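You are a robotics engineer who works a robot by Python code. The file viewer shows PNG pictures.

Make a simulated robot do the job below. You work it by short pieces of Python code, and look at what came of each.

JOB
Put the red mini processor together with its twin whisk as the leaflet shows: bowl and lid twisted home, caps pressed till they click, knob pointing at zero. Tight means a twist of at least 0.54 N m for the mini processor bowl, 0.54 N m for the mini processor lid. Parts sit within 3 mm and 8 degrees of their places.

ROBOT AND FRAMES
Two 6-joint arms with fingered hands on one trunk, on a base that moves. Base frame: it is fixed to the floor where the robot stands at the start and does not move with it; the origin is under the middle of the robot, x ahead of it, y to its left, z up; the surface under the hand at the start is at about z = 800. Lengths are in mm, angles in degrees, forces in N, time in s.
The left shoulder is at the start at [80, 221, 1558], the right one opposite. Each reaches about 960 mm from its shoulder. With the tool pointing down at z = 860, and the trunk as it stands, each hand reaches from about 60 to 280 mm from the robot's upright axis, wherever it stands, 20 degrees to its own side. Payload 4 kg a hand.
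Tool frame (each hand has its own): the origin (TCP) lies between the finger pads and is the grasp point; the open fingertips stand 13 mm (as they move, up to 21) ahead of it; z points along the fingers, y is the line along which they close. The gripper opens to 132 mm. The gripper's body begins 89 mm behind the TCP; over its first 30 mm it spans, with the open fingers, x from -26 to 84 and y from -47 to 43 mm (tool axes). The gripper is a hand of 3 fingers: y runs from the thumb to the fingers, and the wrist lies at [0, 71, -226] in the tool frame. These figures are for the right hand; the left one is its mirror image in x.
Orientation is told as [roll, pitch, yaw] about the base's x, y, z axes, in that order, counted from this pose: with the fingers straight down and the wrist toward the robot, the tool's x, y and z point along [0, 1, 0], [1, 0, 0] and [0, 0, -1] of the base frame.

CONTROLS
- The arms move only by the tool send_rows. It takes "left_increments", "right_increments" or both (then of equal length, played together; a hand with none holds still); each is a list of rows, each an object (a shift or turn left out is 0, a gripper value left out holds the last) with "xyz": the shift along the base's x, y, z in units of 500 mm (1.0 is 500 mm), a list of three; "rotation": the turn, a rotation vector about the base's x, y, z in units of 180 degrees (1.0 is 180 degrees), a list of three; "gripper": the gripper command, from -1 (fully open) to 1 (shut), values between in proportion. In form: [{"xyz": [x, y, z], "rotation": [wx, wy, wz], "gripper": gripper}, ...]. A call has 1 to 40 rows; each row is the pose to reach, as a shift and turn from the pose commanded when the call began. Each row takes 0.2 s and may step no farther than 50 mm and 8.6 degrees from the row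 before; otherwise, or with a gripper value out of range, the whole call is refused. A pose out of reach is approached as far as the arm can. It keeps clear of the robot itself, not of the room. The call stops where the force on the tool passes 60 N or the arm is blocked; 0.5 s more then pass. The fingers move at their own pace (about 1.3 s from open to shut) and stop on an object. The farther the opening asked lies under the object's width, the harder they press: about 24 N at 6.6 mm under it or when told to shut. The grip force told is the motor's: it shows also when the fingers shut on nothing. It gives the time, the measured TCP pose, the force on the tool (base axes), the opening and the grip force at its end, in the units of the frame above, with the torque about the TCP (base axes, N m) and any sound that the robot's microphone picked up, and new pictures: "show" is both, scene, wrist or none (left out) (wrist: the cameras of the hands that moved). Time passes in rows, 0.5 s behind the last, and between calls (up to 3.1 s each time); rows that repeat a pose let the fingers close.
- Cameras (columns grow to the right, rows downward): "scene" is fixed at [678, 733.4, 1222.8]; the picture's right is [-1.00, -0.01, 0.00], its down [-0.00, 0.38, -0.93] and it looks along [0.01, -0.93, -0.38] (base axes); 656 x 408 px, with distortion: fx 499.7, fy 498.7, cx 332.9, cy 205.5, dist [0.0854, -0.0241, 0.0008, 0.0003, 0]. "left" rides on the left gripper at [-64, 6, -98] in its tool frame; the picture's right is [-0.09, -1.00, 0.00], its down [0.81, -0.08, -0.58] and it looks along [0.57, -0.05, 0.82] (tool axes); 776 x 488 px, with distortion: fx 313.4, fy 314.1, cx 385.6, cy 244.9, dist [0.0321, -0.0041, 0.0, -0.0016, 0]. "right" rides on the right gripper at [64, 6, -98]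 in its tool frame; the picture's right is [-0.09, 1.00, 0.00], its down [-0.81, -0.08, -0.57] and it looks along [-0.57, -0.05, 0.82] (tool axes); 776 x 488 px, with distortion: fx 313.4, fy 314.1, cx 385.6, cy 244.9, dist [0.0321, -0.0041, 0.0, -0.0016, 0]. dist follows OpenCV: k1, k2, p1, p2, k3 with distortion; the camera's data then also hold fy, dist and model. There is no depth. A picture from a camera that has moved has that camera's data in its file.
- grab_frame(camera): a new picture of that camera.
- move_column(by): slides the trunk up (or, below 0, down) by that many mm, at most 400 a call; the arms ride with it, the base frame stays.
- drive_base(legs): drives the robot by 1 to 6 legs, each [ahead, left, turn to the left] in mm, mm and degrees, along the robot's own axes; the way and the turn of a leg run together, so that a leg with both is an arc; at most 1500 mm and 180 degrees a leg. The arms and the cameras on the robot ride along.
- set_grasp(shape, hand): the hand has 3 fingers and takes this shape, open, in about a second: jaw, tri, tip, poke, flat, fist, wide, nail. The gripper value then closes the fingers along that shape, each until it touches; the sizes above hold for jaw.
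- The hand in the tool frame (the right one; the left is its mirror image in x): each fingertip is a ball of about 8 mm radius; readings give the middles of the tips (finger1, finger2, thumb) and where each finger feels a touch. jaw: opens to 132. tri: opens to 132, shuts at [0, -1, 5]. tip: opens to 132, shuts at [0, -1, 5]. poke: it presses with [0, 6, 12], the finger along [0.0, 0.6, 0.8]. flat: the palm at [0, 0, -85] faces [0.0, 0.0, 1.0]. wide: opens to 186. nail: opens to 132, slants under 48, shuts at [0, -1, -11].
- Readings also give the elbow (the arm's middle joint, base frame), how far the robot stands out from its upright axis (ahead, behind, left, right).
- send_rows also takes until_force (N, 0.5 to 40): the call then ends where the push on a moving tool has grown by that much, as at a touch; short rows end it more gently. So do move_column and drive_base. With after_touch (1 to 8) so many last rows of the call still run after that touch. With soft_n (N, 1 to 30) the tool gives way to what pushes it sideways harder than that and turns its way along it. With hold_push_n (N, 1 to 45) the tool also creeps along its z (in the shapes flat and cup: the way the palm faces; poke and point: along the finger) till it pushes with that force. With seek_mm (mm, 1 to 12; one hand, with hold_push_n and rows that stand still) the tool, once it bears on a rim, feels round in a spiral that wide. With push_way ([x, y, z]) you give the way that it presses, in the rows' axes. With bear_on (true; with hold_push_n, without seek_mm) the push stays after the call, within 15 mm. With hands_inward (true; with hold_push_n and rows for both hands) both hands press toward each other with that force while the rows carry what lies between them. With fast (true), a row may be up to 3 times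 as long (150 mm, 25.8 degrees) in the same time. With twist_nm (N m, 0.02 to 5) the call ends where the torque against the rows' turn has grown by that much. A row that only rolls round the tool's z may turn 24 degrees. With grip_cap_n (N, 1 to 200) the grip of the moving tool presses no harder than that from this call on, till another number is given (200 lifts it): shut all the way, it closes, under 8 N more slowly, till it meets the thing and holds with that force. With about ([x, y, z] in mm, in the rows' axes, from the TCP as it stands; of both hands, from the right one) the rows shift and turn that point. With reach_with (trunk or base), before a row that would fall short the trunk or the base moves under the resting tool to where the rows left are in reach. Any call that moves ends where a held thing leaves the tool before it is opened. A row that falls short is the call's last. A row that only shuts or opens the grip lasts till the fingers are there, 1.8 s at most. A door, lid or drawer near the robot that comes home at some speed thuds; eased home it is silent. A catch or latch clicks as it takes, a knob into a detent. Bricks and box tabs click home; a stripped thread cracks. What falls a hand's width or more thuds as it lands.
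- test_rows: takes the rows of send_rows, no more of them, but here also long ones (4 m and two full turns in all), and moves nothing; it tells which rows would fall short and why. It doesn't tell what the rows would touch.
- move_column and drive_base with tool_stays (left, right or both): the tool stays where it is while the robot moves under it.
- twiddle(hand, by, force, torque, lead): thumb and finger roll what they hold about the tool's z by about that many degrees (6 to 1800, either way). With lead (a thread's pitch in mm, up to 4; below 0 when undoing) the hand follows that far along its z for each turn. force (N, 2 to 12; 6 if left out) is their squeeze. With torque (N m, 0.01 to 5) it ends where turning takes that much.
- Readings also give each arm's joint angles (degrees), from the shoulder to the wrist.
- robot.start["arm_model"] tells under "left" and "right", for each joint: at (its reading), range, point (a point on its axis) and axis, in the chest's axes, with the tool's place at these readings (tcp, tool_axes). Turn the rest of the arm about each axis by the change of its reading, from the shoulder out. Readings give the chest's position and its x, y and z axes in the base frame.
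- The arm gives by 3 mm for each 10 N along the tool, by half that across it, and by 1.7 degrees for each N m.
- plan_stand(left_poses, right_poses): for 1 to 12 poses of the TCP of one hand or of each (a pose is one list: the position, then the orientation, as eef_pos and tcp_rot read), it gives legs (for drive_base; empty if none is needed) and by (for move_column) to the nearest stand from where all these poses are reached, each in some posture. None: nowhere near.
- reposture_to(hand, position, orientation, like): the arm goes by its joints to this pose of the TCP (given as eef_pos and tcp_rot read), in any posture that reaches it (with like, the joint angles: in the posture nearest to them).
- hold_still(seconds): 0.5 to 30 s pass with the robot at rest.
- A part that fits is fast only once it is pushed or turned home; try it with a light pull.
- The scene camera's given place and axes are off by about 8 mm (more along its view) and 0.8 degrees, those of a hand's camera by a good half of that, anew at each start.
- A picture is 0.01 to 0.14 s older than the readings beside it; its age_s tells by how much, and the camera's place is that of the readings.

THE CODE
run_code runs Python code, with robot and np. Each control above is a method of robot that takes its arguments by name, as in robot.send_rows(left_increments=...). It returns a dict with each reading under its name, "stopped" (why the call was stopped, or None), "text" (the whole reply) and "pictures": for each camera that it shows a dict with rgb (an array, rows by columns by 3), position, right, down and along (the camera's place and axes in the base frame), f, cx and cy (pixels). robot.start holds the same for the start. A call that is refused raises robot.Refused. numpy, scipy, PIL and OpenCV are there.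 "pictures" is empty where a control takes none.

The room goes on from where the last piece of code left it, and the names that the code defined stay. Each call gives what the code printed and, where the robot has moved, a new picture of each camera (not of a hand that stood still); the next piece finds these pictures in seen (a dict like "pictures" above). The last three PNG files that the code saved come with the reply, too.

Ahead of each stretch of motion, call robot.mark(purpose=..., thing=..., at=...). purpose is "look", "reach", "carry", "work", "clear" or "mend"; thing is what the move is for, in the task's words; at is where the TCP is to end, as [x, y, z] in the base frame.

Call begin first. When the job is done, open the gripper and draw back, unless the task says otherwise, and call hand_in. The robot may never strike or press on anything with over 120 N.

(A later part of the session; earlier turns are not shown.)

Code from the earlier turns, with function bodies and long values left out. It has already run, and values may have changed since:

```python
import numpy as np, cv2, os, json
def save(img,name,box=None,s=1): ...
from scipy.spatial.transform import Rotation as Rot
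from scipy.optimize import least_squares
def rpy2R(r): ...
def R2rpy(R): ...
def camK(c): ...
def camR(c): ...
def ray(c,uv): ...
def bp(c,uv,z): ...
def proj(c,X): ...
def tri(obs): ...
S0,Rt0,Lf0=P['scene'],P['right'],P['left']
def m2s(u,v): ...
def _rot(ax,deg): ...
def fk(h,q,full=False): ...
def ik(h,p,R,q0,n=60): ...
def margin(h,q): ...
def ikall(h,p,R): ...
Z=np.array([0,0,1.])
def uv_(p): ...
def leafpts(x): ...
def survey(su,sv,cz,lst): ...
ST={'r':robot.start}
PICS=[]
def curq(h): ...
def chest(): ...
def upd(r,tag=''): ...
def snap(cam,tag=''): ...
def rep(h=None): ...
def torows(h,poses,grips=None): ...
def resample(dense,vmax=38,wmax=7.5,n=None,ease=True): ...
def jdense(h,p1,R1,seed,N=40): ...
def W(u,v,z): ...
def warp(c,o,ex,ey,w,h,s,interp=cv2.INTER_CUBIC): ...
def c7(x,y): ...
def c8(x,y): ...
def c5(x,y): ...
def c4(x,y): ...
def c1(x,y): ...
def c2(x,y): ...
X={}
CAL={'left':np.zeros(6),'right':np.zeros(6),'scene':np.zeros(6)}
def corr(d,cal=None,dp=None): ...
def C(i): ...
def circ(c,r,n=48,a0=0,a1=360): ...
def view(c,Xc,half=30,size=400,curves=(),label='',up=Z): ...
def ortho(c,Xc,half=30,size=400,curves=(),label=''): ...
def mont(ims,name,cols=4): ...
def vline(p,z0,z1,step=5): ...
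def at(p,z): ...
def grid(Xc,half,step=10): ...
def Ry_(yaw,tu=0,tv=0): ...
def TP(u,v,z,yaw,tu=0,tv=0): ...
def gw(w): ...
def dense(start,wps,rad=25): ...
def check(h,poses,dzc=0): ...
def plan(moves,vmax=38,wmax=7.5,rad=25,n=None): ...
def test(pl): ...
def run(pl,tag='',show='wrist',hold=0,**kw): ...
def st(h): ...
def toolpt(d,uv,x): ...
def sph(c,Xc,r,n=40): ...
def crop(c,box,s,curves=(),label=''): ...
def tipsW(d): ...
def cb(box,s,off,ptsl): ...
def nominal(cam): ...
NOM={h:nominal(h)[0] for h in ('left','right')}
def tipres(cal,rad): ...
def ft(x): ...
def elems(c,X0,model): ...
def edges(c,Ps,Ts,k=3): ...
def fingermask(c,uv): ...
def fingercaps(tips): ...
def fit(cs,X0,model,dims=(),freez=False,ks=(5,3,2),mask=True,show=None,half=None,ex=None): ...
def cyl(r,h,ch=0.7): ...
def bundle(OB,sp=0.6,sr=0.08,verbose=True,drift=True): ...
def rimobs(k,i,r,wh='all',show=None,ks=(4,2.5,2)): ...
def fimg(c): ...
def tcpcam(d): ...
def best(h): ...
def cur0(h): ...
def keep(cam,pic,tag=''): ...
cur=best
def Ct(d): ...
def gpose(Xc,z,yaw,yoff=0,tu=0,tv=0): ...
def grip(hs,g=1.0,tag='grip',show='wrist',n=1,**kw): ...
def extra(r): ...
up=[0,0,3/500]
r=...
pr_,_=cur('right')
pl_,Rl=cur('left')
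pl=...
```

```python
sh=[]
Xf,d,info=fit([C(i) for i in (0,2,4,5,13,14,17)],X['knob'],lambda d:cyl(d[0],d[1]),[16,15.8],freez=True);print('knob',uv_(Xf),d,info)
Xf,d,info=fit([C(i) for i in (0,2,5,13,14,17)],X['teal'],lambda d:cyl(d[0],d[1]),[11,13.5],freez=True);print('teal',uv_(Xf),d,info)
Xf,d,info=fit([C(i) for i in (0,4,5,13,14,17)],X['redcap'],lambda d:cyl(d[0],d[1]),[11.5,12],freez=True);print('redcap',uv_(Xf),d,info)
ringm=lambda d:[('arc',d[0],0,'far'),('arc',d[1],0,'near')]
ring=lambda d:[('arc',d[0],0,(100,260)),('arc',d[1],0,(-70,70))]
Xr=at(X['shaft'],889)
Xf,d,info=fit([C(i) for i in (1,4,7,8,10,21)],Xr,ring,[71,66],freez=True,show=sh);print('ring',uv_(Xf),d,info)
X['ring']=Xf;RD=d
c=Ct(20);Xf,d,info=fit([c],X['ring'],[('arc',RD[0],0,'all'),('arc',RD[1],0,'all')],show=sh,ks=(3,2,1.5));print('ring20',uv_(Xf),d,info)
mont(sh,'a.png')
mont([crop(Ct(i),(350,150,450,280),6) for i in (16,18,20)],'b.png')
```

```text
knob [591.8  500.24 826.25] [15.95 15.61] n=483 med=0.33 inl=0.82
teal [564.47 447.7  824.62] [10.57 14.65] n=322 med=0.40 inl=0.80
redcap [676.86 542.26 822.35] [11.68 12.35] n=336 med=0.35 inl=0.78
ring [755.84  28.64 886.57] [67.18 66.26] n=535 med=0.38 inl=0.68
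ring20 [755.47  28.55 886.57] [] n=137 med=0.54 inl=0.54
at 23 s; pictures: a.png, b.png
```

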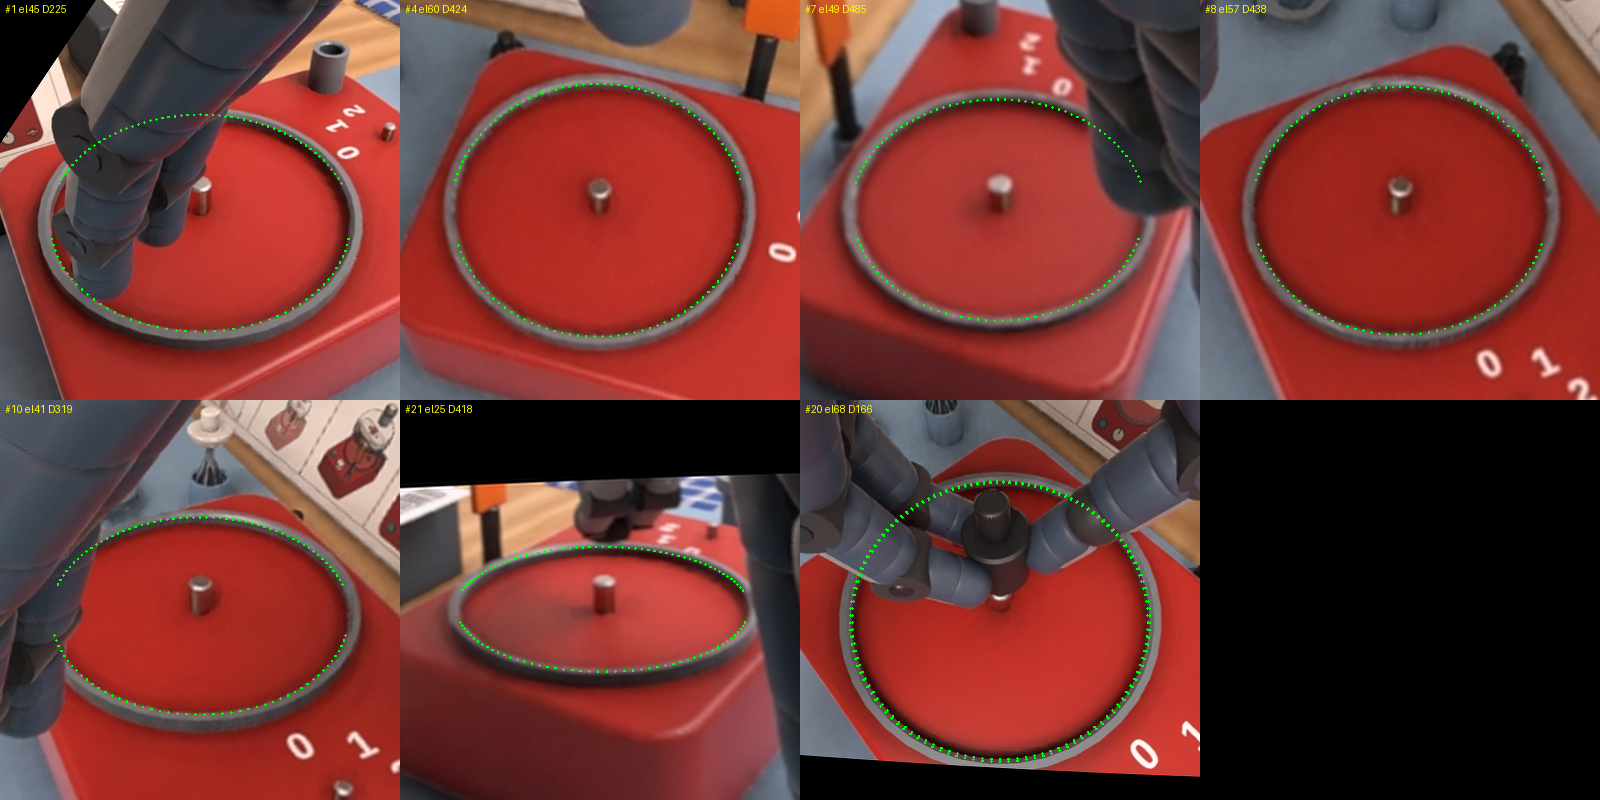

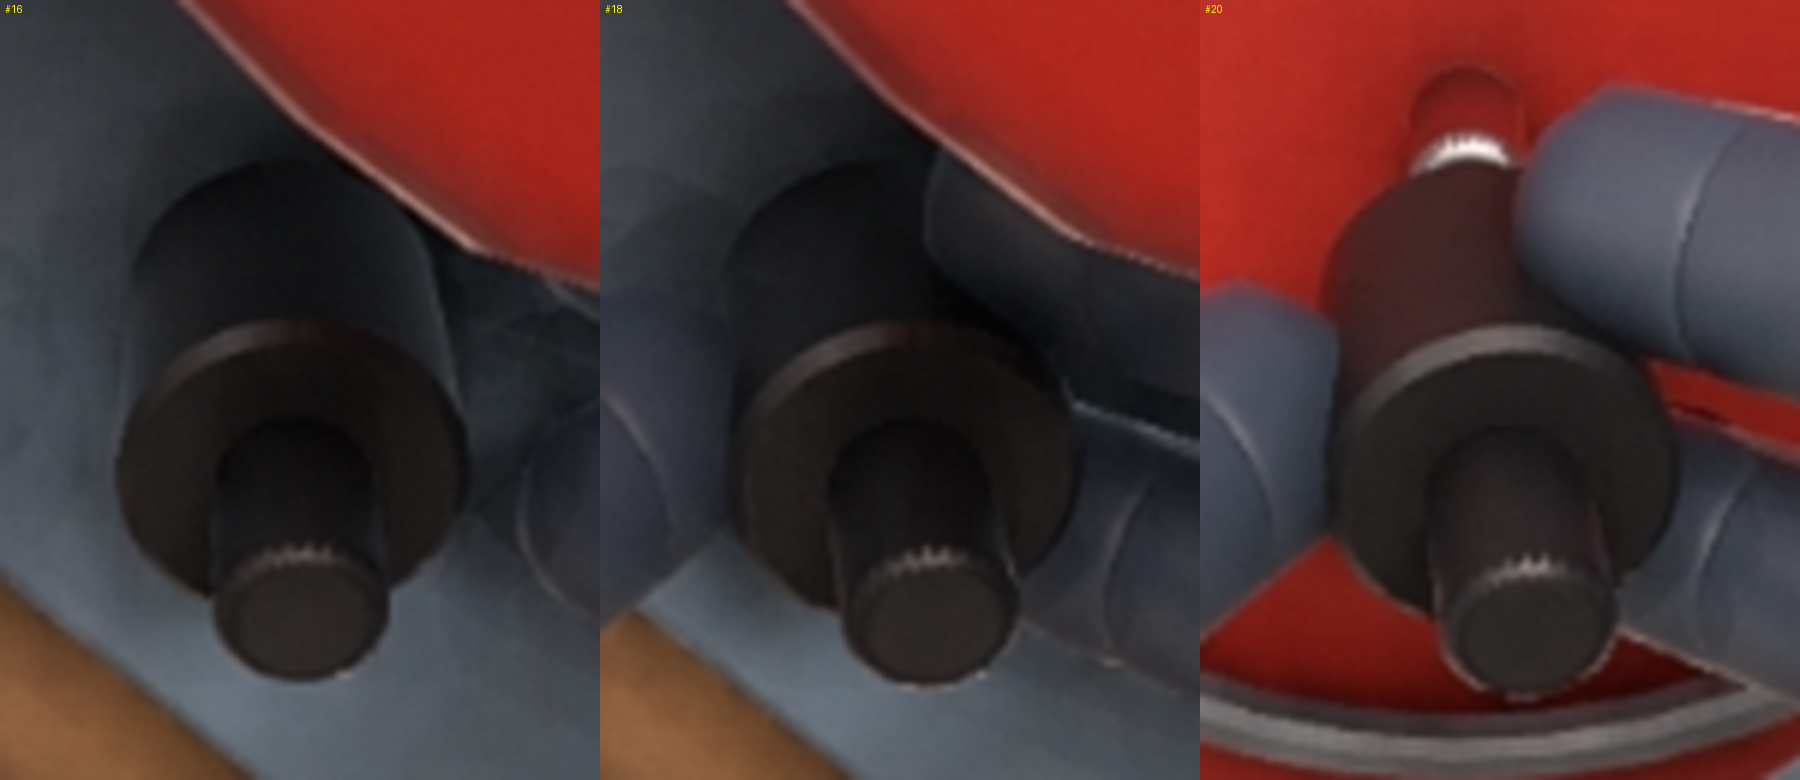

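```python
def fit2(cs,gen,x0,sig,ks=(5,3,2),mask=True,show=None,half=None,ex=None):
    x0=np.array(x0,float);x=x0.copy();sig=np.array(sig,float)
    for k in ks:
        E=[]
        for c in cs:
            Ps,Ts=gen(c,x);e,n,ok=edges(c,Ps,Ts,k)
            if mask: ok&=~fingermask(c,e)
            if ex: ok&=~ex(c,Ps,e)
            J=[]
            for j in range(len(x)):
                for h_ in (1e-3,-1e-3):
                    x2=x.copy();x2[j]+=h_;P2=gen(c,x2)[0]
                    if len(P2)==len(Ps): J.append((P2-Ps)/h_);break
            E.append((c,Ps[ok],np.array(J)[:,ok],e[ok],n[ok]))
        def f(dx):
            e=np.concatenate([((proj(c,Ps+np.tensordot(dx,J,1))-e)*n).sum(1) for c,Ps,J,e,n in E if len(Ps)])
            return np.r_[np.sign(e)*.5*np.sqrt(np.log1p((e/.5)**2)),(x+dx-x0)/sig]
        r=least_squares(f,np.zeros(len(x)));x=x+r.x
    res=np.concatenate([((proj(c,Ps+np.tensordot(r.x,J,1))-e)*n).sum(1) for c,Ps,J,e,n in E if len(Ps)])
    info='n=%d med=%.2f inl=%.2f'%(len(res),np.median(np.abs(res)),np.mean(np.abs(res)<.7))
    if show is not None:
        for c,Ps,J,e,n in E:
            Pm=gen(c,x)[0];ctr=(Pm.max(0)+Pm.min(0))/2;hh=half or np.linalg.norm(Pm-ctr,axis=1).max()*1.35
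            show.append(view(c,ctr,hh,500,[Pm]+([Ps+np.tensordot(r.x,J,1)] if len(Ps) else []),''))
    return x,info
def posed(c,O,Rp,model):
    c2={'position':Rp.T@(np.array(c['position'])-O)};Ps,Ts=elems(c2,np.zeros(3),model);return Ps@Rp.T+O,Ts@Rp.T
def held(d,model,t0,dims=(),dsig=(),sig=(2,2,.5,3,3),show=None,**kw):
    """model origin t0 (tool frame), its up axis along -z of the tool; returns origin and up axis in the tool frame"""
    c=Ct(d);mf=model if callable(model) else (lambda d:model);F=np.diag([1,-1,-1.])
    Rt=lambda x:Rot.from_rotvec(np.radians([x[3],x[4],0])).as_matrix()@F
    gen=lambda c,x:posed(c,c['hp']+c['hR']@x[:3],c['hR']@Rt(x),mf(x[5:]))
    t0=list(t0)+[0,0][:5-len(t0)]
    x,info=fit2([c],gen,np.r_[t0,dims],np.r_[sig,dsig],show=show,**kw);print('held',x,info);return x[:3],Rt(x)[:,2],x[5:]
def placepose(t,upv,Xt,yaw,k=1.0,base=None):
    """TCP pose that puts tool point t at Xt with the tool vector upv upright"""
    R=Ry_(yaw) if base is None else base;a=R@upv;ax=np.cross(a,Z);R=Rot.from_rotvec(ax/max(np.linalg.norm(ax),1e-9)*np.arcsin(np.linalg.norm(ax))*k).as_matrix()@R
    return (np.array(Xt)-R@t,R)
# shift both hand cameras back along their line to the fingertips so that the mat is at 812
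for h in ('left','right'):
    n=NOM[h];v=(np.array([0,0,5.])-n['position']);v/=np.linalg.norm(v);CAL[h][:3]+=camR(n).T@(-v*1.5)
CAL['scene'][:3]+=camR(S0).T@(Z*1.3)
for k in X: X[k]=X[k]+Z*1.3
sh=[]
cm=lambda d:[('arc',10.7,0,'near'),('side',11,0,11,d[0]),('arc',11,d[0]-.7,(70,290)),('arc',4.8,d[1]-.5,(80,280)),('side',5,d[0]+7,5,d[1])]
t16,u16,dm=held(16,cm,[0,1.7,19],[24,38],[2,2],sig=(2,2,.3,.2,.2),show=sh,mask=False)
t20,u20,_=held(20,cm(dm),[*t16,3,0],sig=(2,2,.3,3,3),show=sh)
c=Ct(20)
Xf,d,info=fit([c],at(X['shaft'],883.7),[('arc',5,0,'near'),('side',5,0,5,10)],show=sh,ks=(2,1.5),mask=False);print('shaft foot',uv_(Xf),info)
Xf,d,info=fit([C(i) for i in (1,4,7,8,10,21)]+[c],at(X['ring'],890),lambda d:[('arc',d[0],0,(100,260)),('arc',d[1],0,(-70,70))],[71.8,66.5],freez=True,ks=(1.5,1.5));print('ring',uv_(Xf),d,info);X['ring']=Xf;RD=d
RING=[('arc',RD[0],0,(100,260)),('arc',RD[1],0,(-70,70))]
Xf,d,info=fit([c],X['ring'],RING,show=sh,ks=(2,1.5));print('ring20',uv_(Xf),d,info)
print(uv_(c['hp']+c['hR']@t20),uv_(c['hR']@u20))
mont(sh,'a.png',2)
```

```text
held [-0.22  2.94 19.02  0.03  0.02 24.46 38.71] n=82 med=0.34 inl=0.73
held [-0.07  2.   19.    3.61  2.96] n=30 med=0.32 inl=0.77
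shaft foot [755.14  28.1  883.7 ] n=19 med=0.18 inl=0.89
ring [755.12  28.08 888.67] [72.34 66.46] n=569 med=0.29 inl=0.88
ring20 [755.14  28.1  888.67] [] n=71 med=0.19 inl=0.99
[754.54  27.24 919.03] [-0.02  0.08  1.  ]
at 23 s; pictures: a.png
```

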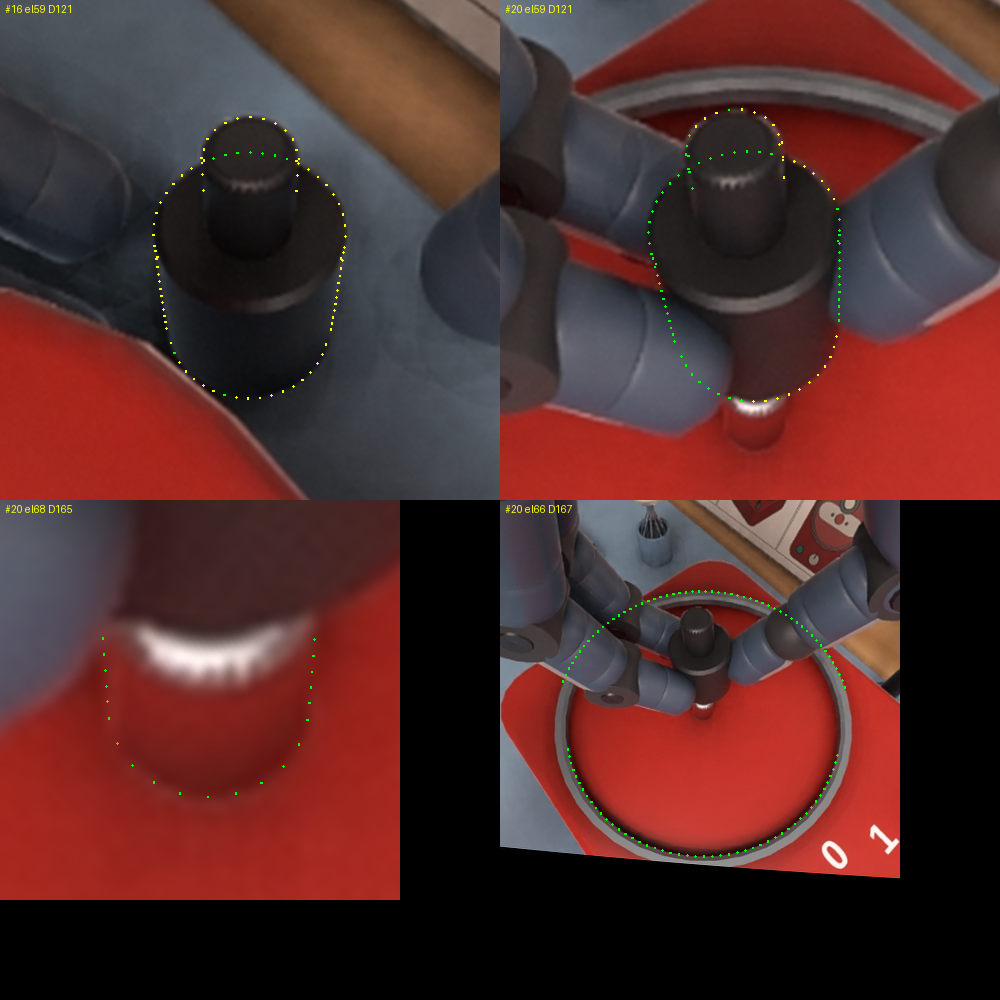

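```python
t20,u20,_=held(20,cm(dm),[*t16,3,0],sig=(.7,2,1,3,1.5))
AX=W(755.14,28.1,0);X['shaft']=at(AX,898.5)
def insert(h,t,upv,Xt,z_align,z_end,yaw,f=6,step=5,tag='insert',show='wrist',base=None,pre=(),**kw):
    a=placepose(t,upv,at(Xt,z_align),yaw,base=base);b=(a[0]+Z*(z_end-z_align),a[1])
    ps=resample(dense(cur(h),list(pre)+[a],10),5,3,ease=False)
    n=int(np.ceil((z_align-z_end)/step));ps+=[(a[0]+(b[0]-a[0])*(i+1)/n,a[1]) for i in range(n)]
    r=run({h:(ps,[None]*len(ps))},tag,show=show,until_force=f,**kw);p,R=cur(h);print('  part at',uv_(p+R@t));return r
r=insert('right',t20,u20,AX,904,881,140)
```

```text
held [-0.23  1.86 18.75  3.87  0.66] n=29 med=0.31 inl=0.79
  pic 22 right insert
  >> left_touch: [[-7.6, 11.2, 4.3], [6.7, 8.9, 3.1], [-0.9, -7.8, 1.4]] | right_touch: [[8.0, 9.4, 4.4], [-9.7, 10.1, 3.9], [0.2, -7.1, 2.7]] | stopped in row 9 (right hand): the force on the tool changed by as much as was asked; the commanded pose now lies on the row's line, as far along as the tool got
  right uvz [756.6  25.8 903.7] rpy [ -0.9  -3.9 140.1] F [-0.7 -0.6  1.1] T [-0.02  0.   -0.01] w 14.9 g 24.2 q [ -24.   26.   92.  -32.  -98. -126.] cz 1329.6 t 25.5 stop: stopped in row 9 (right hand): the force on the tool changed by as much as was asked; the commanded pose now lies on the row's line, as far along as the tool got
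  part at [754.51  28.2  885.15]
at 26 s; pictures: scene, right
```

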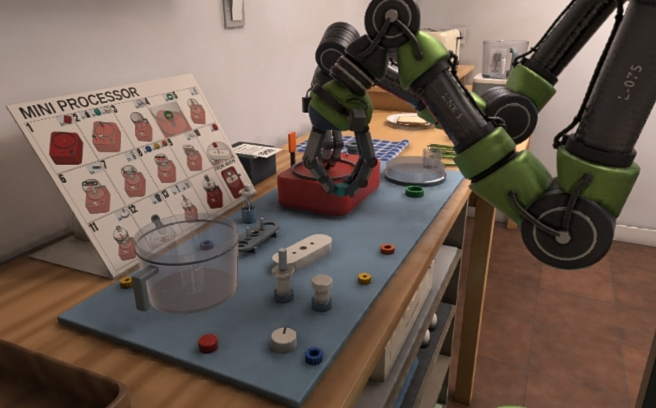

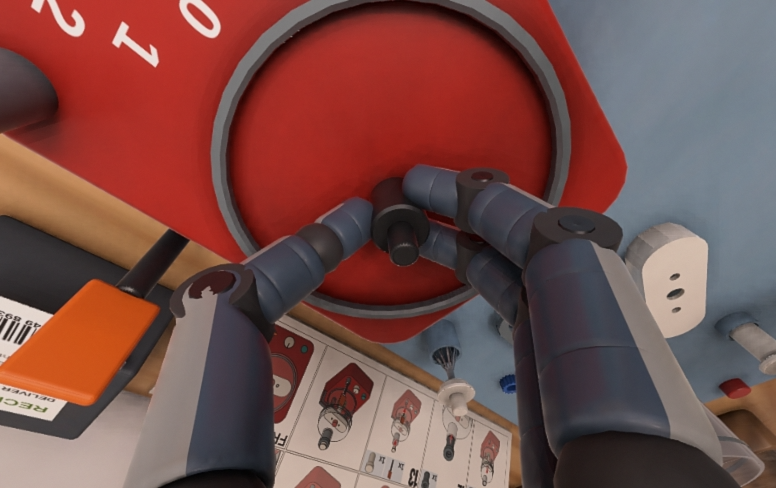

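```python
def press(h,f,n=6,tag='press',show='wrist',**kw):
    if show: kw['show']=show
    r=upd(robot.send_rows(**{h+'_increments':[{'xyz':[0,0,0]}]*n},hold_push_n=f,**kw),tag);extra(r);st(h);return r
def extra(r):
    keys=set(robot.start.keys());ls=[l for l in r['text'].split('\n') if l.split(':')[0] not in keys and 'joints allow' not in l and '_touch' not in l and not l.startswith('stopped in')]
    if ls: print('  >>',' | '.join(ls))
robot.mark(purpose='work',thing='coupling',at=list(at(AX,901)))
r=press('right',18,6);p,R=cur('right');print(uv_(p+R@t20));print(r['right_fingertips'],r.get('right_touch'))
```

```text
pic 23 right press
  >> left_mean force: [-0.03, 0.05, -0.03] | right_mean force: [-2.34, -1.82, 9.47] | heard: snap
  right uvz [757.4  26.5 897.8] rpy [ -1.1  -3.6 140.1] F [-2.7 -3.7 16.1] T [-0.06  0.01  0.01] w 15.4 g 23.5 q [ -24.   25.   91.  -32.  -97. -125.] cz 1329.8 t 27.0 stop: None
[755.45  28.94 879.19]
[[12.5, 12.6, 3.7], [-12.5, 13.8, 4.0], [0.0, -13.6, 2.7]] [[7.6, 8.1, 3.5], [-9.3, 9.6, 4.3], [0.1, -7.4, 3.4]]
at 27 s; pictures: scene, right
```

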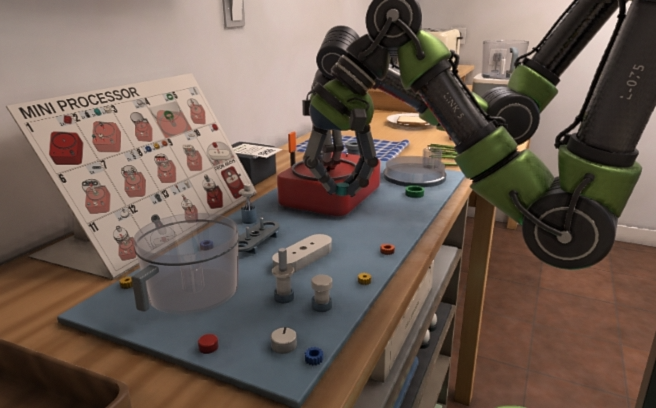

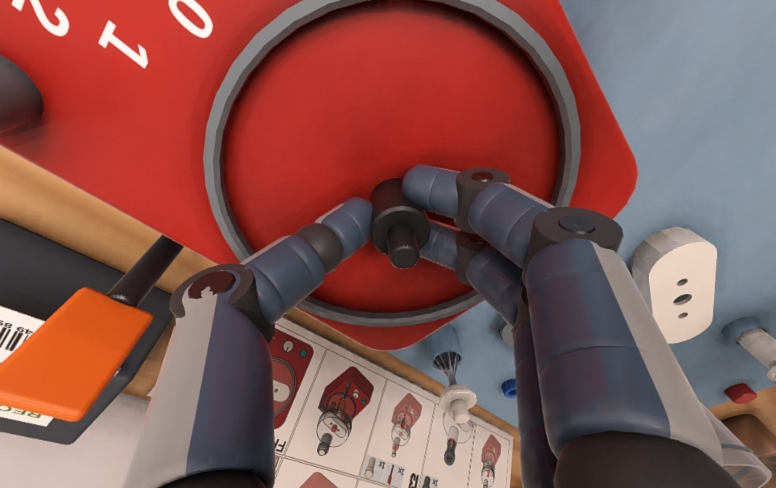

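```python
def release(h,w,up=30,extra_up=0,tag='released',show=None,side=None):
    """unload the push, open to w, rise"""
    F=np.array(ST['r'][h+'_ft_force']);dz=max(F[2],0)*0.3+extra_up
    p,R=cur(h);ps=[(p+Z*dz*.7,R),(p+Z*dz,R),(p+Z*(dz+1),R)]
    return ps,[gw(w)]*3,dz
def chain(h,first,wps,g,vmax=36,rad=25,wmax=7.5):
    """first=(poses,grips,dz) from release; later waypoints are real poses, so the unloading is added to them"""
    ps,gs,dz=first;p,R=cur(h)
    d=dense((p+Z*1,R),wps,rad);more=[(a+Z*dz,b) for a,b in resample(d,vmax,wmax)]
    return ps+more,gs+(g(len(more)) if callable(g) else [g]*len(more))
def pad(pl,front=None):
    n=max(len(v[0]) for v in pl.values());out={}
    for h,(ps,gs) in pl.items():
        k=n-len(ps)
        if front==h: out[h]=([cur(h)]*k+ps,[None]*k+gs)
        else: out[h]=(ps+[ps[-1]]*k,gs+[gs[-1]]*k)
    return out
sh=[]
tm=lambda d:[('arc',d[0]-.3,0,'near'),('side',d[0],0,d[0],d[1]),('arc',d[0]-.2,d[1]-.3,'all')]
t17,u17,dteal=held(17,tm,[0,1.7,13.8],[10.8,14],[1,1],sig=(2,2,.3,.2,.2),show=sh,mask=False)
tT,uT,_=held(21,tm(dteal),[*(t17+Z*.5),2,0],sig=(1,2,1,3,2),show=sh)
mont(sh,'a.png')
pr_,Rr=cur('right')
rr=chain('right',release('right',40),[(pr_+Z*70,Rr),TP(620,-400,1000,115)],gw(50))
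ll=plan({'left':([placepose(tT,uT,at(X['pin_teal'],945),-150),placepose(tT,uT,at(X['pin_teal'],921),-150)],None)},rad=20)['left']
pl=pad({'right':rr,'left':ll},front='left');print(len(rr[0]),len(ll[0]))
if test(pl):
    robot.mark(purpose='carry',thing='teal cap',at=list(at(X['pin_teal'],897)))
    run(pl,'hover teal pin',show='both')
```

```text
held [-1.94  1.88 13.83  0.01 -0.01 10.96 13.52] n=72 med=0.23 inl=0.85
held [-1.04  1.8  13.36  1.62  0.44] n=24 med=0.19 inl=1.00
20 14
right 20 margin 5 err 0.1 qend [  27.   19.  123.  -24. -106. -156.]
left 20 margin 6 err 0.1 qend [ -44.   36.   78.  -37. -101. -118.]
every row is in reach
  pic 24 scene hover teal pin
  pic 25 right hover teal pin
  pic 26 left hover teal pin
  right uvz [ 618.5 -400.2  996.3] rpy [  0.2  -0.5 115.3] F [ 0.6  0.4 -0.5] T [-0.02 -0.01 -0.03] w 49.0 g 0.0 q [  28.   17.  123.  -24. -106. -157.] cz 1330.3 t 32.3 stop: None
  left uvz [706.1 -84.2 934.3] rpy [  -0.5   -1.7 -149.9] F [-0.3  0.4  0.5] T [ 0.01 -0.    0.  ] w 12.5 g 24.7 q [ -45.   36.   80.  -38. -101. -118.] cz 1330.3 t 32.3 stop: None
at 32 s; pictures: scene, right, left, a.png
```

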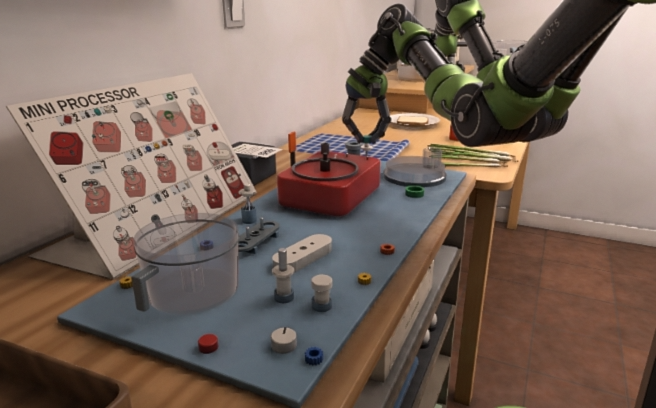

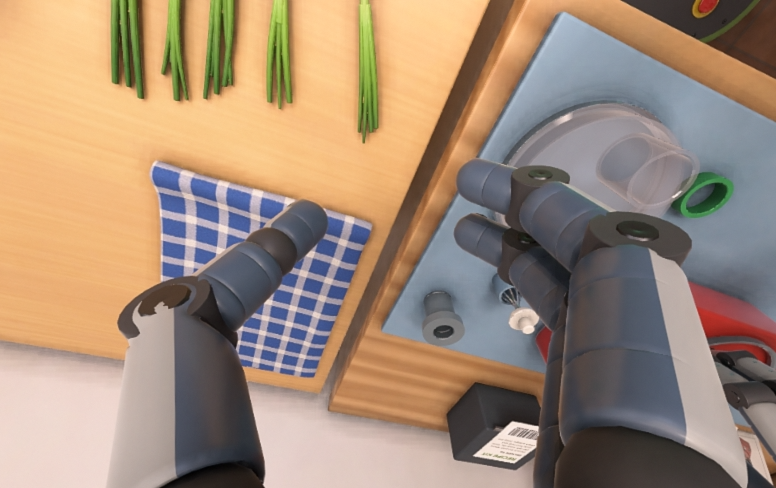

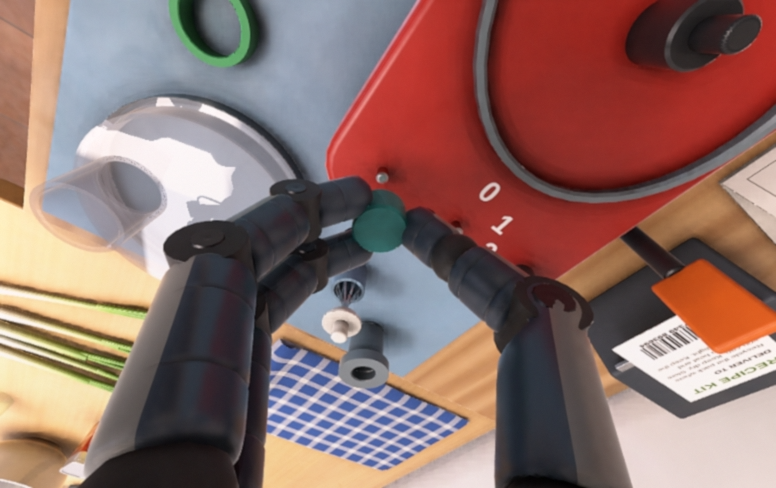

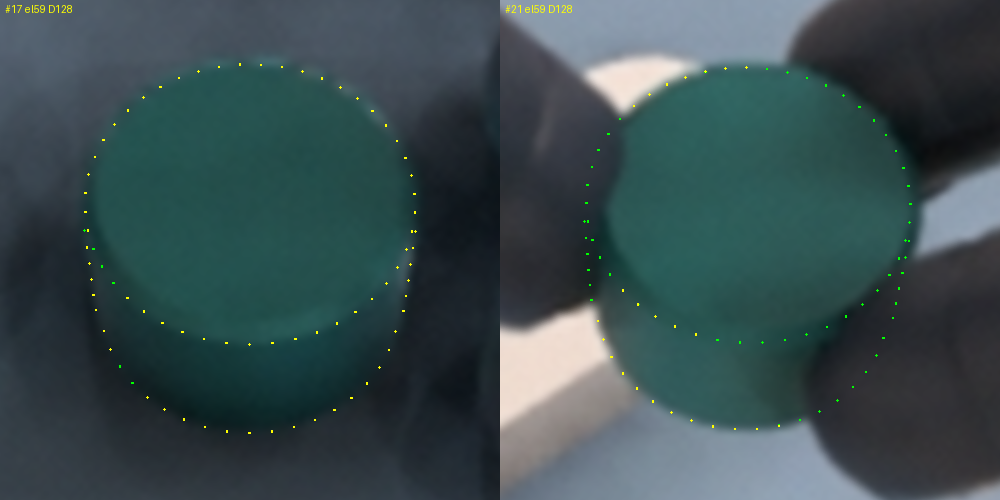

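```python
print(ST['r']['left_fingertips'],ST['r']['left_touch'])
mont([crop(Ct(i),(335,160,425,270),6) for i in (17,19,21,26)],'a.png',2)
sh=[]
tm2=[('arc',10.6,0,(-75,30)),('side',10.9,0,10.9,13.5),('arc',10.6,13.2,'all')]
tT,uT,_=held(26,tm2,[0,1.8,13,6,0],sig=(1,2,1,6,3),show=sh,mask=False)
c=Ct(26)
Xf,d,info=fit([c],X['pin_teal'],[('arc',2.8,-.3,'far'),('arc',2.8,-.6,'near')],show=sh,ks=(4,2),mask=False,half=10);print('pin',uv_(Xf),info,uv_(X['pin_teal']))
Xf,d,info=fit([c],X['ring'],RING,show=sh,ks=(3,2,1.5));print('ring',uv_(Xf),d,info)
mont(sh,'b.png')
```

```text
[[-11.7, 13.1, 3.4], [12.2, 10.9, 3.7], [0.2, -14.0, 3.6]] [[-8.0, 9.8, 3.3], [6.8, 8.3, 3.3], [-1.5, -9.0, 2.8]]
held [-0.83  1.25 13.33  1.25 -2.59] n=62 med=0.51 inl=0.56
pin [702.1  -82.   890.99] n=23 med=0.24 inl=0.78 [702.   -82.79 890.99]
ring [755.73  28.91 888.67] [] n=44 med=0.30 inl=0.86
at 32 s; pictures: a.png, b.png
```

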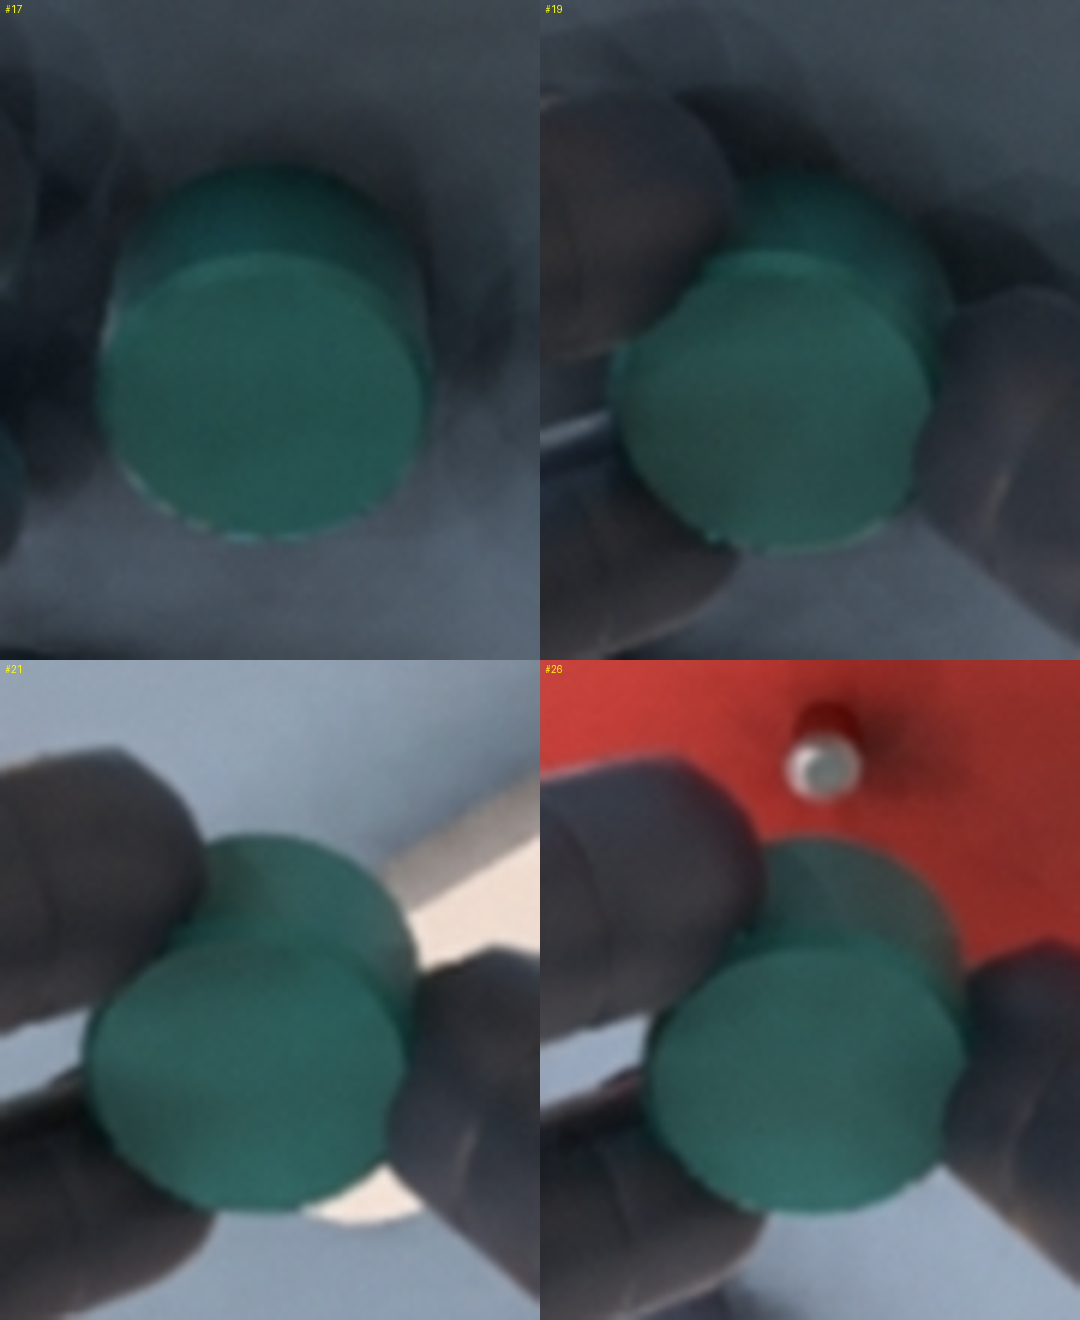

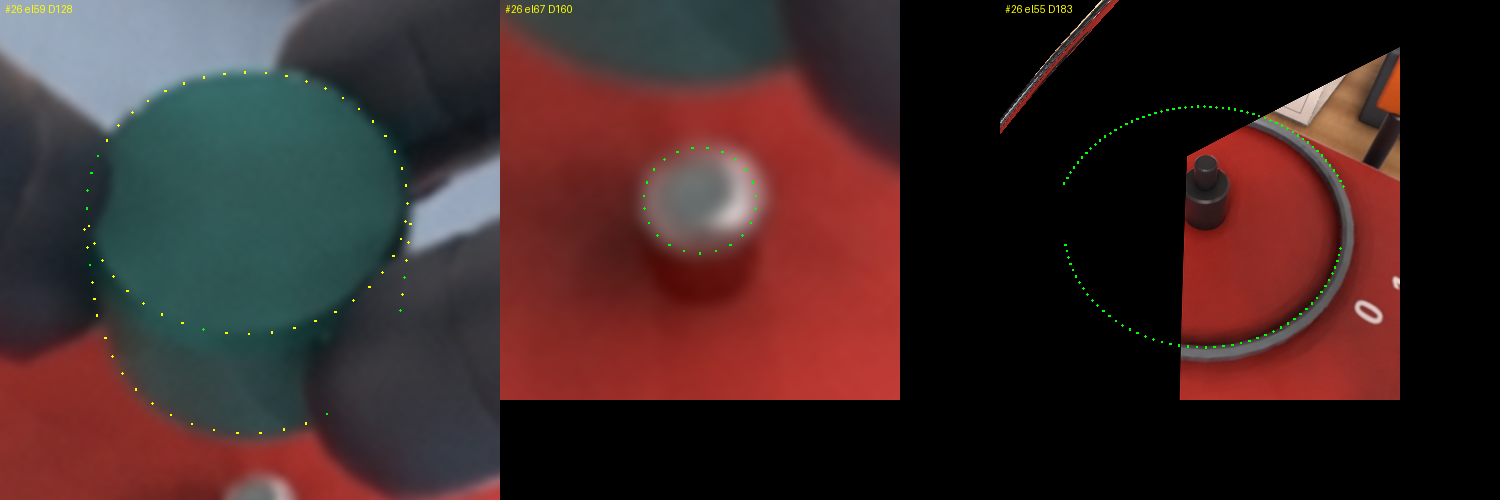

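```python
r=insert('left',tT,uT,W(702.0,-82.1,0),896,880,-150,f=5,step=4)
```

```text
pic 27 left insert
  left uvz [703.8 -81.3 896.2] rpy [   2.5   -0.9 -150.1] F [ 1.4 -0.7  1.5] T [ 0.01 -0.03  0.03] w 12.9 g 24.3 q [ -45.   32.   80.  -37.  -96. -114.] cz 1330.2 t 35.1 stop: stopped in row 10 (left hand): the force on the tool changed by as much as was asked; the commanded pose now lies on the row's line, as far along as the tool got
  part at [702.43 -81.86 882.91]
at 35 s; pictures: scene, left
```

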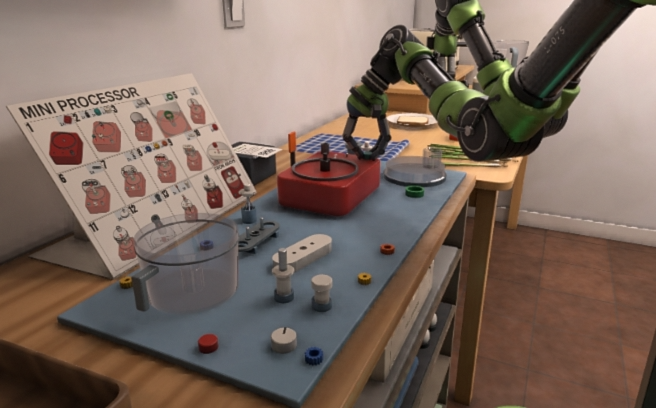

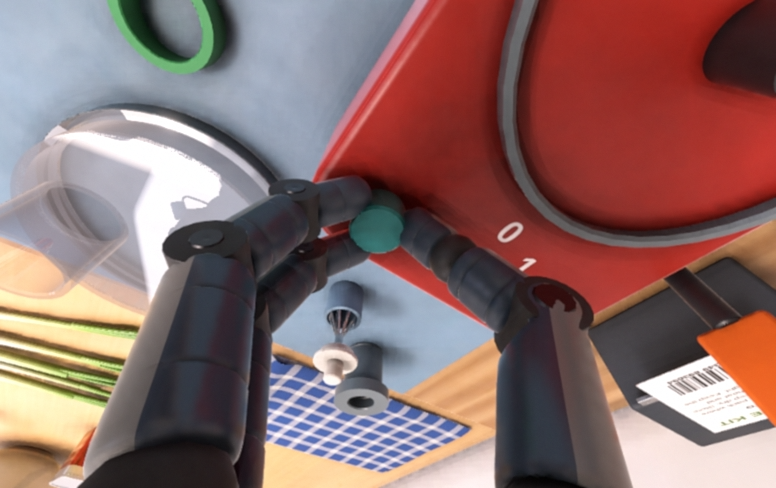

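```python
robot.mark(purpose='work',thing='teal cap',at=list(at(X['pin_teal'],894)))
r=press('left',18,6);p,R=cur('left');print(uv_(p+R@tT));print(r['left_fingertips'],r.get('left_touch'))
```

```text
pic 28 left press
  >> left_mean force: [1.09, 1.53, 13.17] | right_mean force: [0.19, -0.17, 0.11]
  left uvz [704.  -82.6 896.3] rpy [   2.6   -0.7 -150.1] F [-0.1  3.4 17.2] T [0.22 0.14 0.02] w 13.5 g 23.9 q [ -45.   32.   79.  -37.  -95. -114.] cz 1331.5 t 36.5 stop: None
[702.64 -83.08 882.93]
[[-12.8, 13.7, 4.4], [11.4, 11.2, 4.8], [-0.4, -13.3, 3.1]] [[-11.4, 10.7, 7.3], [7.6, 9.1, 4.2], [-2.1, -8.7, 4.3]]
at 36 s; pictures: scene
```

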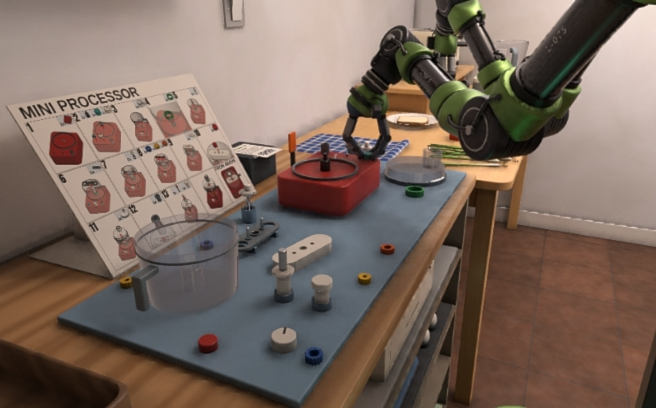

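```python
def overtop(h,Xt,ztop,yaw,w=26,gap=4,yoff=3.7):
    ps,gs,dz=release(h,w)
    R=Ry_(yaw);t=at(Xt,ztop+14+gap+dz)-R[:,1]*yoff;p=ps[-1][0]
    ps+=[(at(p,(p[2]+t[2])/2+2),R),(t,R),(t,R),(t,R)];gs+=[gw(w),gw(w),1.,1.]
    return run({h:(ps,gs)},'over top')
r=overtop('left',W(702.0,-82.3,0),897,-150);print(r['left_fingertips'])
save(PICS[-1]['rgb'],'a.png',(300,130,480,290),6)
```

```text
pic 29 left over top
  >> left_mean force: [-1.91, 0.11, 0.52] | right_mean force: [0.31, -0.04, 0.04]
  left uvz [704.  -79.7 911.2] rpy [  -0.3   -0.4 -150. ] F [-1.8 -0.2  0. ] T [ 0.    0.04 -0.01] w 1.8 g 23.7 q [ -45.   34.   79.  -39.  -98. -116.] cz 1330.0 t 39.7 stop: None
[[-12.0, 10.9, 5.6], [12.0, 12.2, 5.8], [0.6, -8.7, 4.3]]
at 40 s; pictures: scene, left, a.png
```

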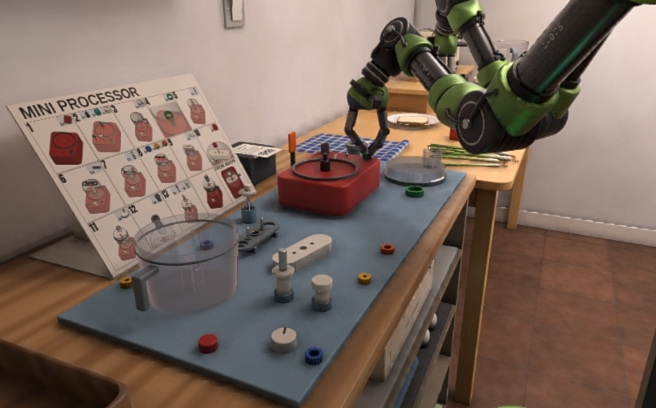

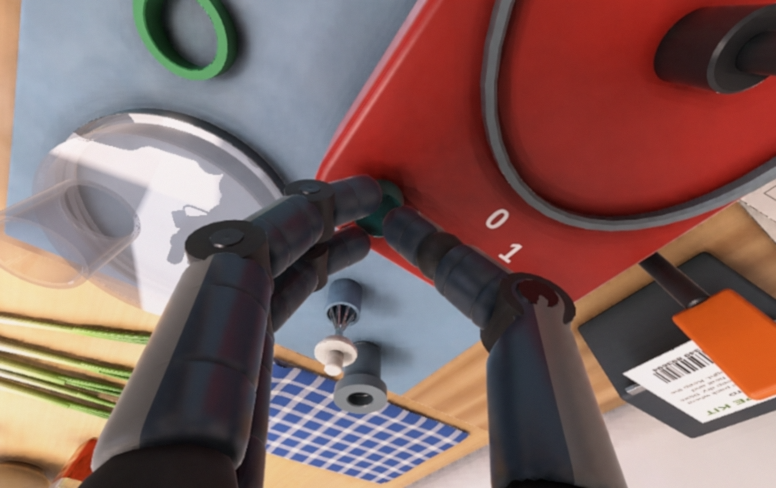

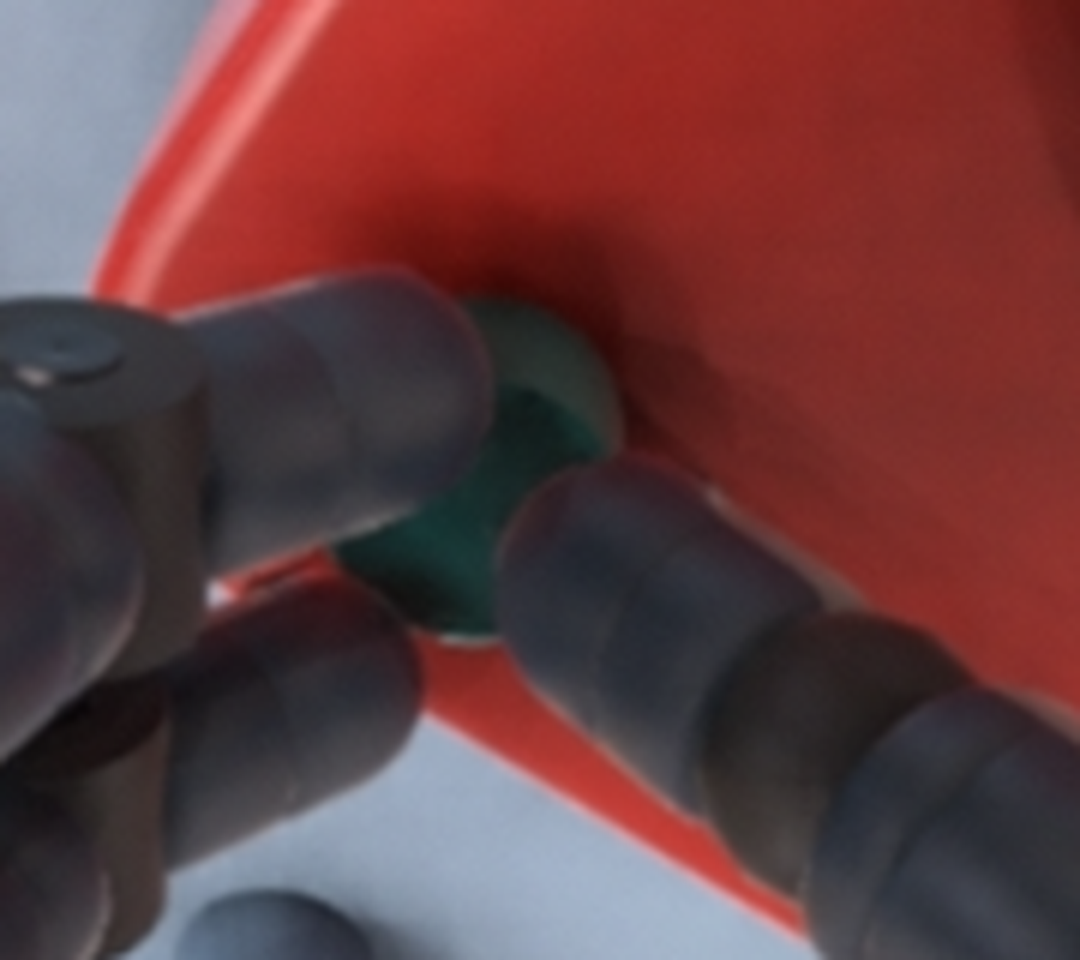

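```python
print(robot.grab_frame(camera='scene').keys(),r.get('left_touch'))
r=press('left',20,7);print(r['left_fingertips'],r.get('left_touch'))
```

```text
dict_keys(['stopped', 'text', 'taken', 'pictures']) [[-7.2, 9.1, 15.2], [6.4, 11.6, 15.1], [0.9, -9.4, 14.2]]
  pic 30 left press
  >> left_mean force: [-4.82, 4.34, 15.3] | right_mean force: [0.03, -0.13, -0.32] | heard: snap
  left uvz [703.4 -80.6 909.1] rpy [  -0.1   -0.4 -150. ] F [-7.4  3.4 21. ] T [-0.01  0.25 -0.01] w 1.9 g 24.0 q [ -45.   34.   78.  -38.  -98. -116.] cz 1330.5 t 41.2 stop: None
[[-12.0, 10.9, 5.6], [12.0, 12.2, 5.8], [0.5, -7.8, 2.6]] [[-6.6, 8.8, 16.0], [7.4, 10.6, 15.3], [1.5, -9.4, 13.8]]
at 41 s; pictures: scene
```

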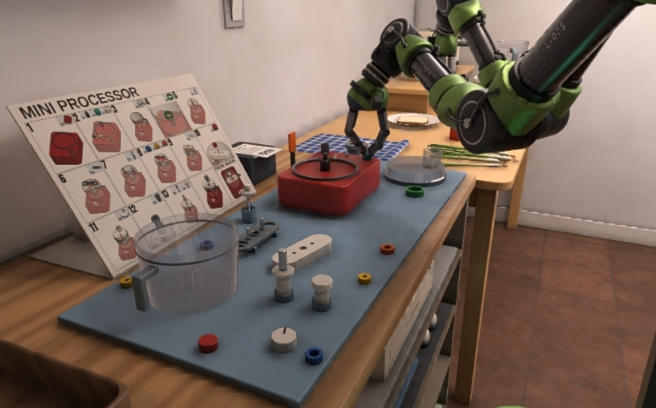

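```python
def release(h,w,extra_up=0,pushed=True):
    F=np.array(ST['r'][h+'_ft_force']);dz=max(F[2],0)*0.3+(3 if pushed and F[2]>5 else 0)+extra_up
    p,R=cur(h);ps=[(p+Z*dz*.7,R),(p+Z*dz,R),(p+Z*(dz+1),R)]
    return ps,[gw(w) if w is not None else None]*3,dz
p,R=cur('left');dz=release('left',None)[2]
KN=X['knob'];print(uv_(KN))
wps=[(p+Z*(70+dz),R),TP(610,330,985+dz,-105),(gpose(KN,960+dz,-90,1.2)),gpose(KN,890+dz,-90,1.2)]
pl=plan({'left':(wps,lambda n:[None,None]+[gw(48)]*(n-2))},vmax=44,rad=30)
if test(pl):
    robot.mark(purpose='reach',thing='knob',at=list(at(KN,828)))
    run(pl,'hover knob',show='both')
```

```text
[591.61 500.12 827.2 ]
left 19 margin -1 err 33.6 qend [  22.    7.  117.  -38. -104. -128.]
left hand would fall short: row 6, 7, 8, 9, 10, 11, 12, 13, 14, 15, 16 (row 6: joint 5 at its end (1 is at the shoulder); short by 21.0 mm and 2.0 degrees; another posture of the arm reaches the last pose; with reach_with the robot looks for a place from which the rows are in reach)
at 41 s; pictures: scene
```

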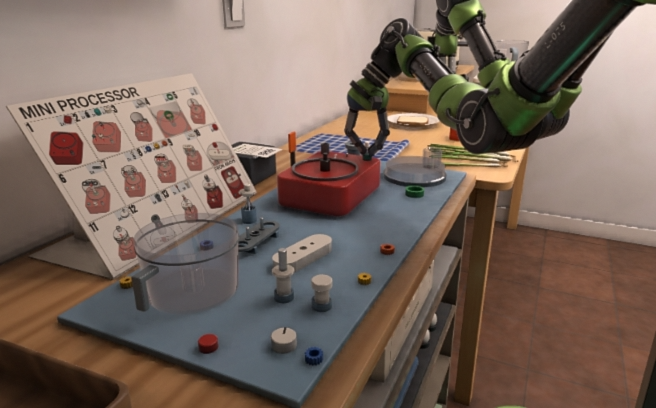

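```python
p,R=cur('left')
for ps in [[TP(610,330,975,-112),gpose(KN,950,-92,1.2),gpose(KN,890,-92,1.2)]]:
    d=resample(dense((p+Z*61,R),ps,30));print(check('left',[(p+Z*61,R)]+d,70))
cp,cR=chest()
for yaw in (60,66,75):
    for z in (900,950):
        o=ikall('left',cR.T@(at(X['pin_knob'],z)-cp-Z*70),cR.T@Ry_(yaw));print(yaw,z,[(q.round(0),round(margin('left',q))) for q in o])
```

```text
margin 6 err 0.2 qend [  22.    2.  109.  -36.  -92. -121.]
60 900 [(array([-29.,  46.,  43.,  40., -90.,  89.]), 25)]
60 950 [(array([-29.,  45.,  52.,  40., -97.,  94.]), 18)]
66 900 [(array([-29.,  44.,  47.,  40., -87.,  94.]), 28)]
66 950 [(array([-29.,  44.,  55.,  40., -94., 100.]), 21)]
75 900 [(array([-29.,  41.,  52.,  39., -83., 103.]), 32)]
75 950 [(array([-29.,  41.,  60.,  39., -90., 108.]), 25)]
at 41 s; pictures: none, as the robot has not moved
```

```python
robot.mark(purpose='clear',thing='teal cap',at=list(p+Z*62))
r=upd(robot.move_column(by=70));st('left');a=snap('left','above teal')
wps=[TP(610,330,975,-112),gpose(KN,950,-92,1.2),gpose(KN,885,-92,1.2)]
pl=plan({'left':(wps,gw(48))},vmax=44,rad=30)
if test(pl):
    robot.mark(purpose='reach',thing='knob',at=list(at(KN,828)))
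    run(pl,'hover knob',show='both')
c=Ct(PICS[-1]);sh=[]
Xf,_,info=fit([c],KN,cyl(16,15.6),show=sh);print(uv_(Xf),info)
mont(sh+[ortho(c,Xf,20,400),view(Ct(a),at(X['pin_teal'],890),25),view(Ct(a),at(AX,900),40)],'a.png')
```

```text
left uvz [704.4 -80.1 967.7] rpy [  -0.2   -0.3 -150.2] F [-0.4  0.1  0. ] T [0.   0.01 0.  ] w 1.4 g 23.8 q [ -45.   33.   78.  -38.  -97. -115.] cz 1399.2 t 42.6 stop: None
  pic 31 left above teal
left 17 margin 6 err 0.0 qend [  22.    2.  109.  -36.  -91. -121.]
every row is in reach
  pic 32 scene hover knob
  pic 33 left hover knob
  left uvz [591.6 502.9 887.3] rpy [  0.4  -0.2 -91.9] F [ 0.3  0.1 -0.4] T [-0.01  0.    0.01] w 47.7 g 0.0 q [  22.    1.  110.  -36.  -91. -121.] cz 1400.2 t 46.9 stop: None
[590.09 500.85 827.2 ] n=78 med=0.19 inl=0.88
at 47 s; pictures: scene, right, left, a.png
```

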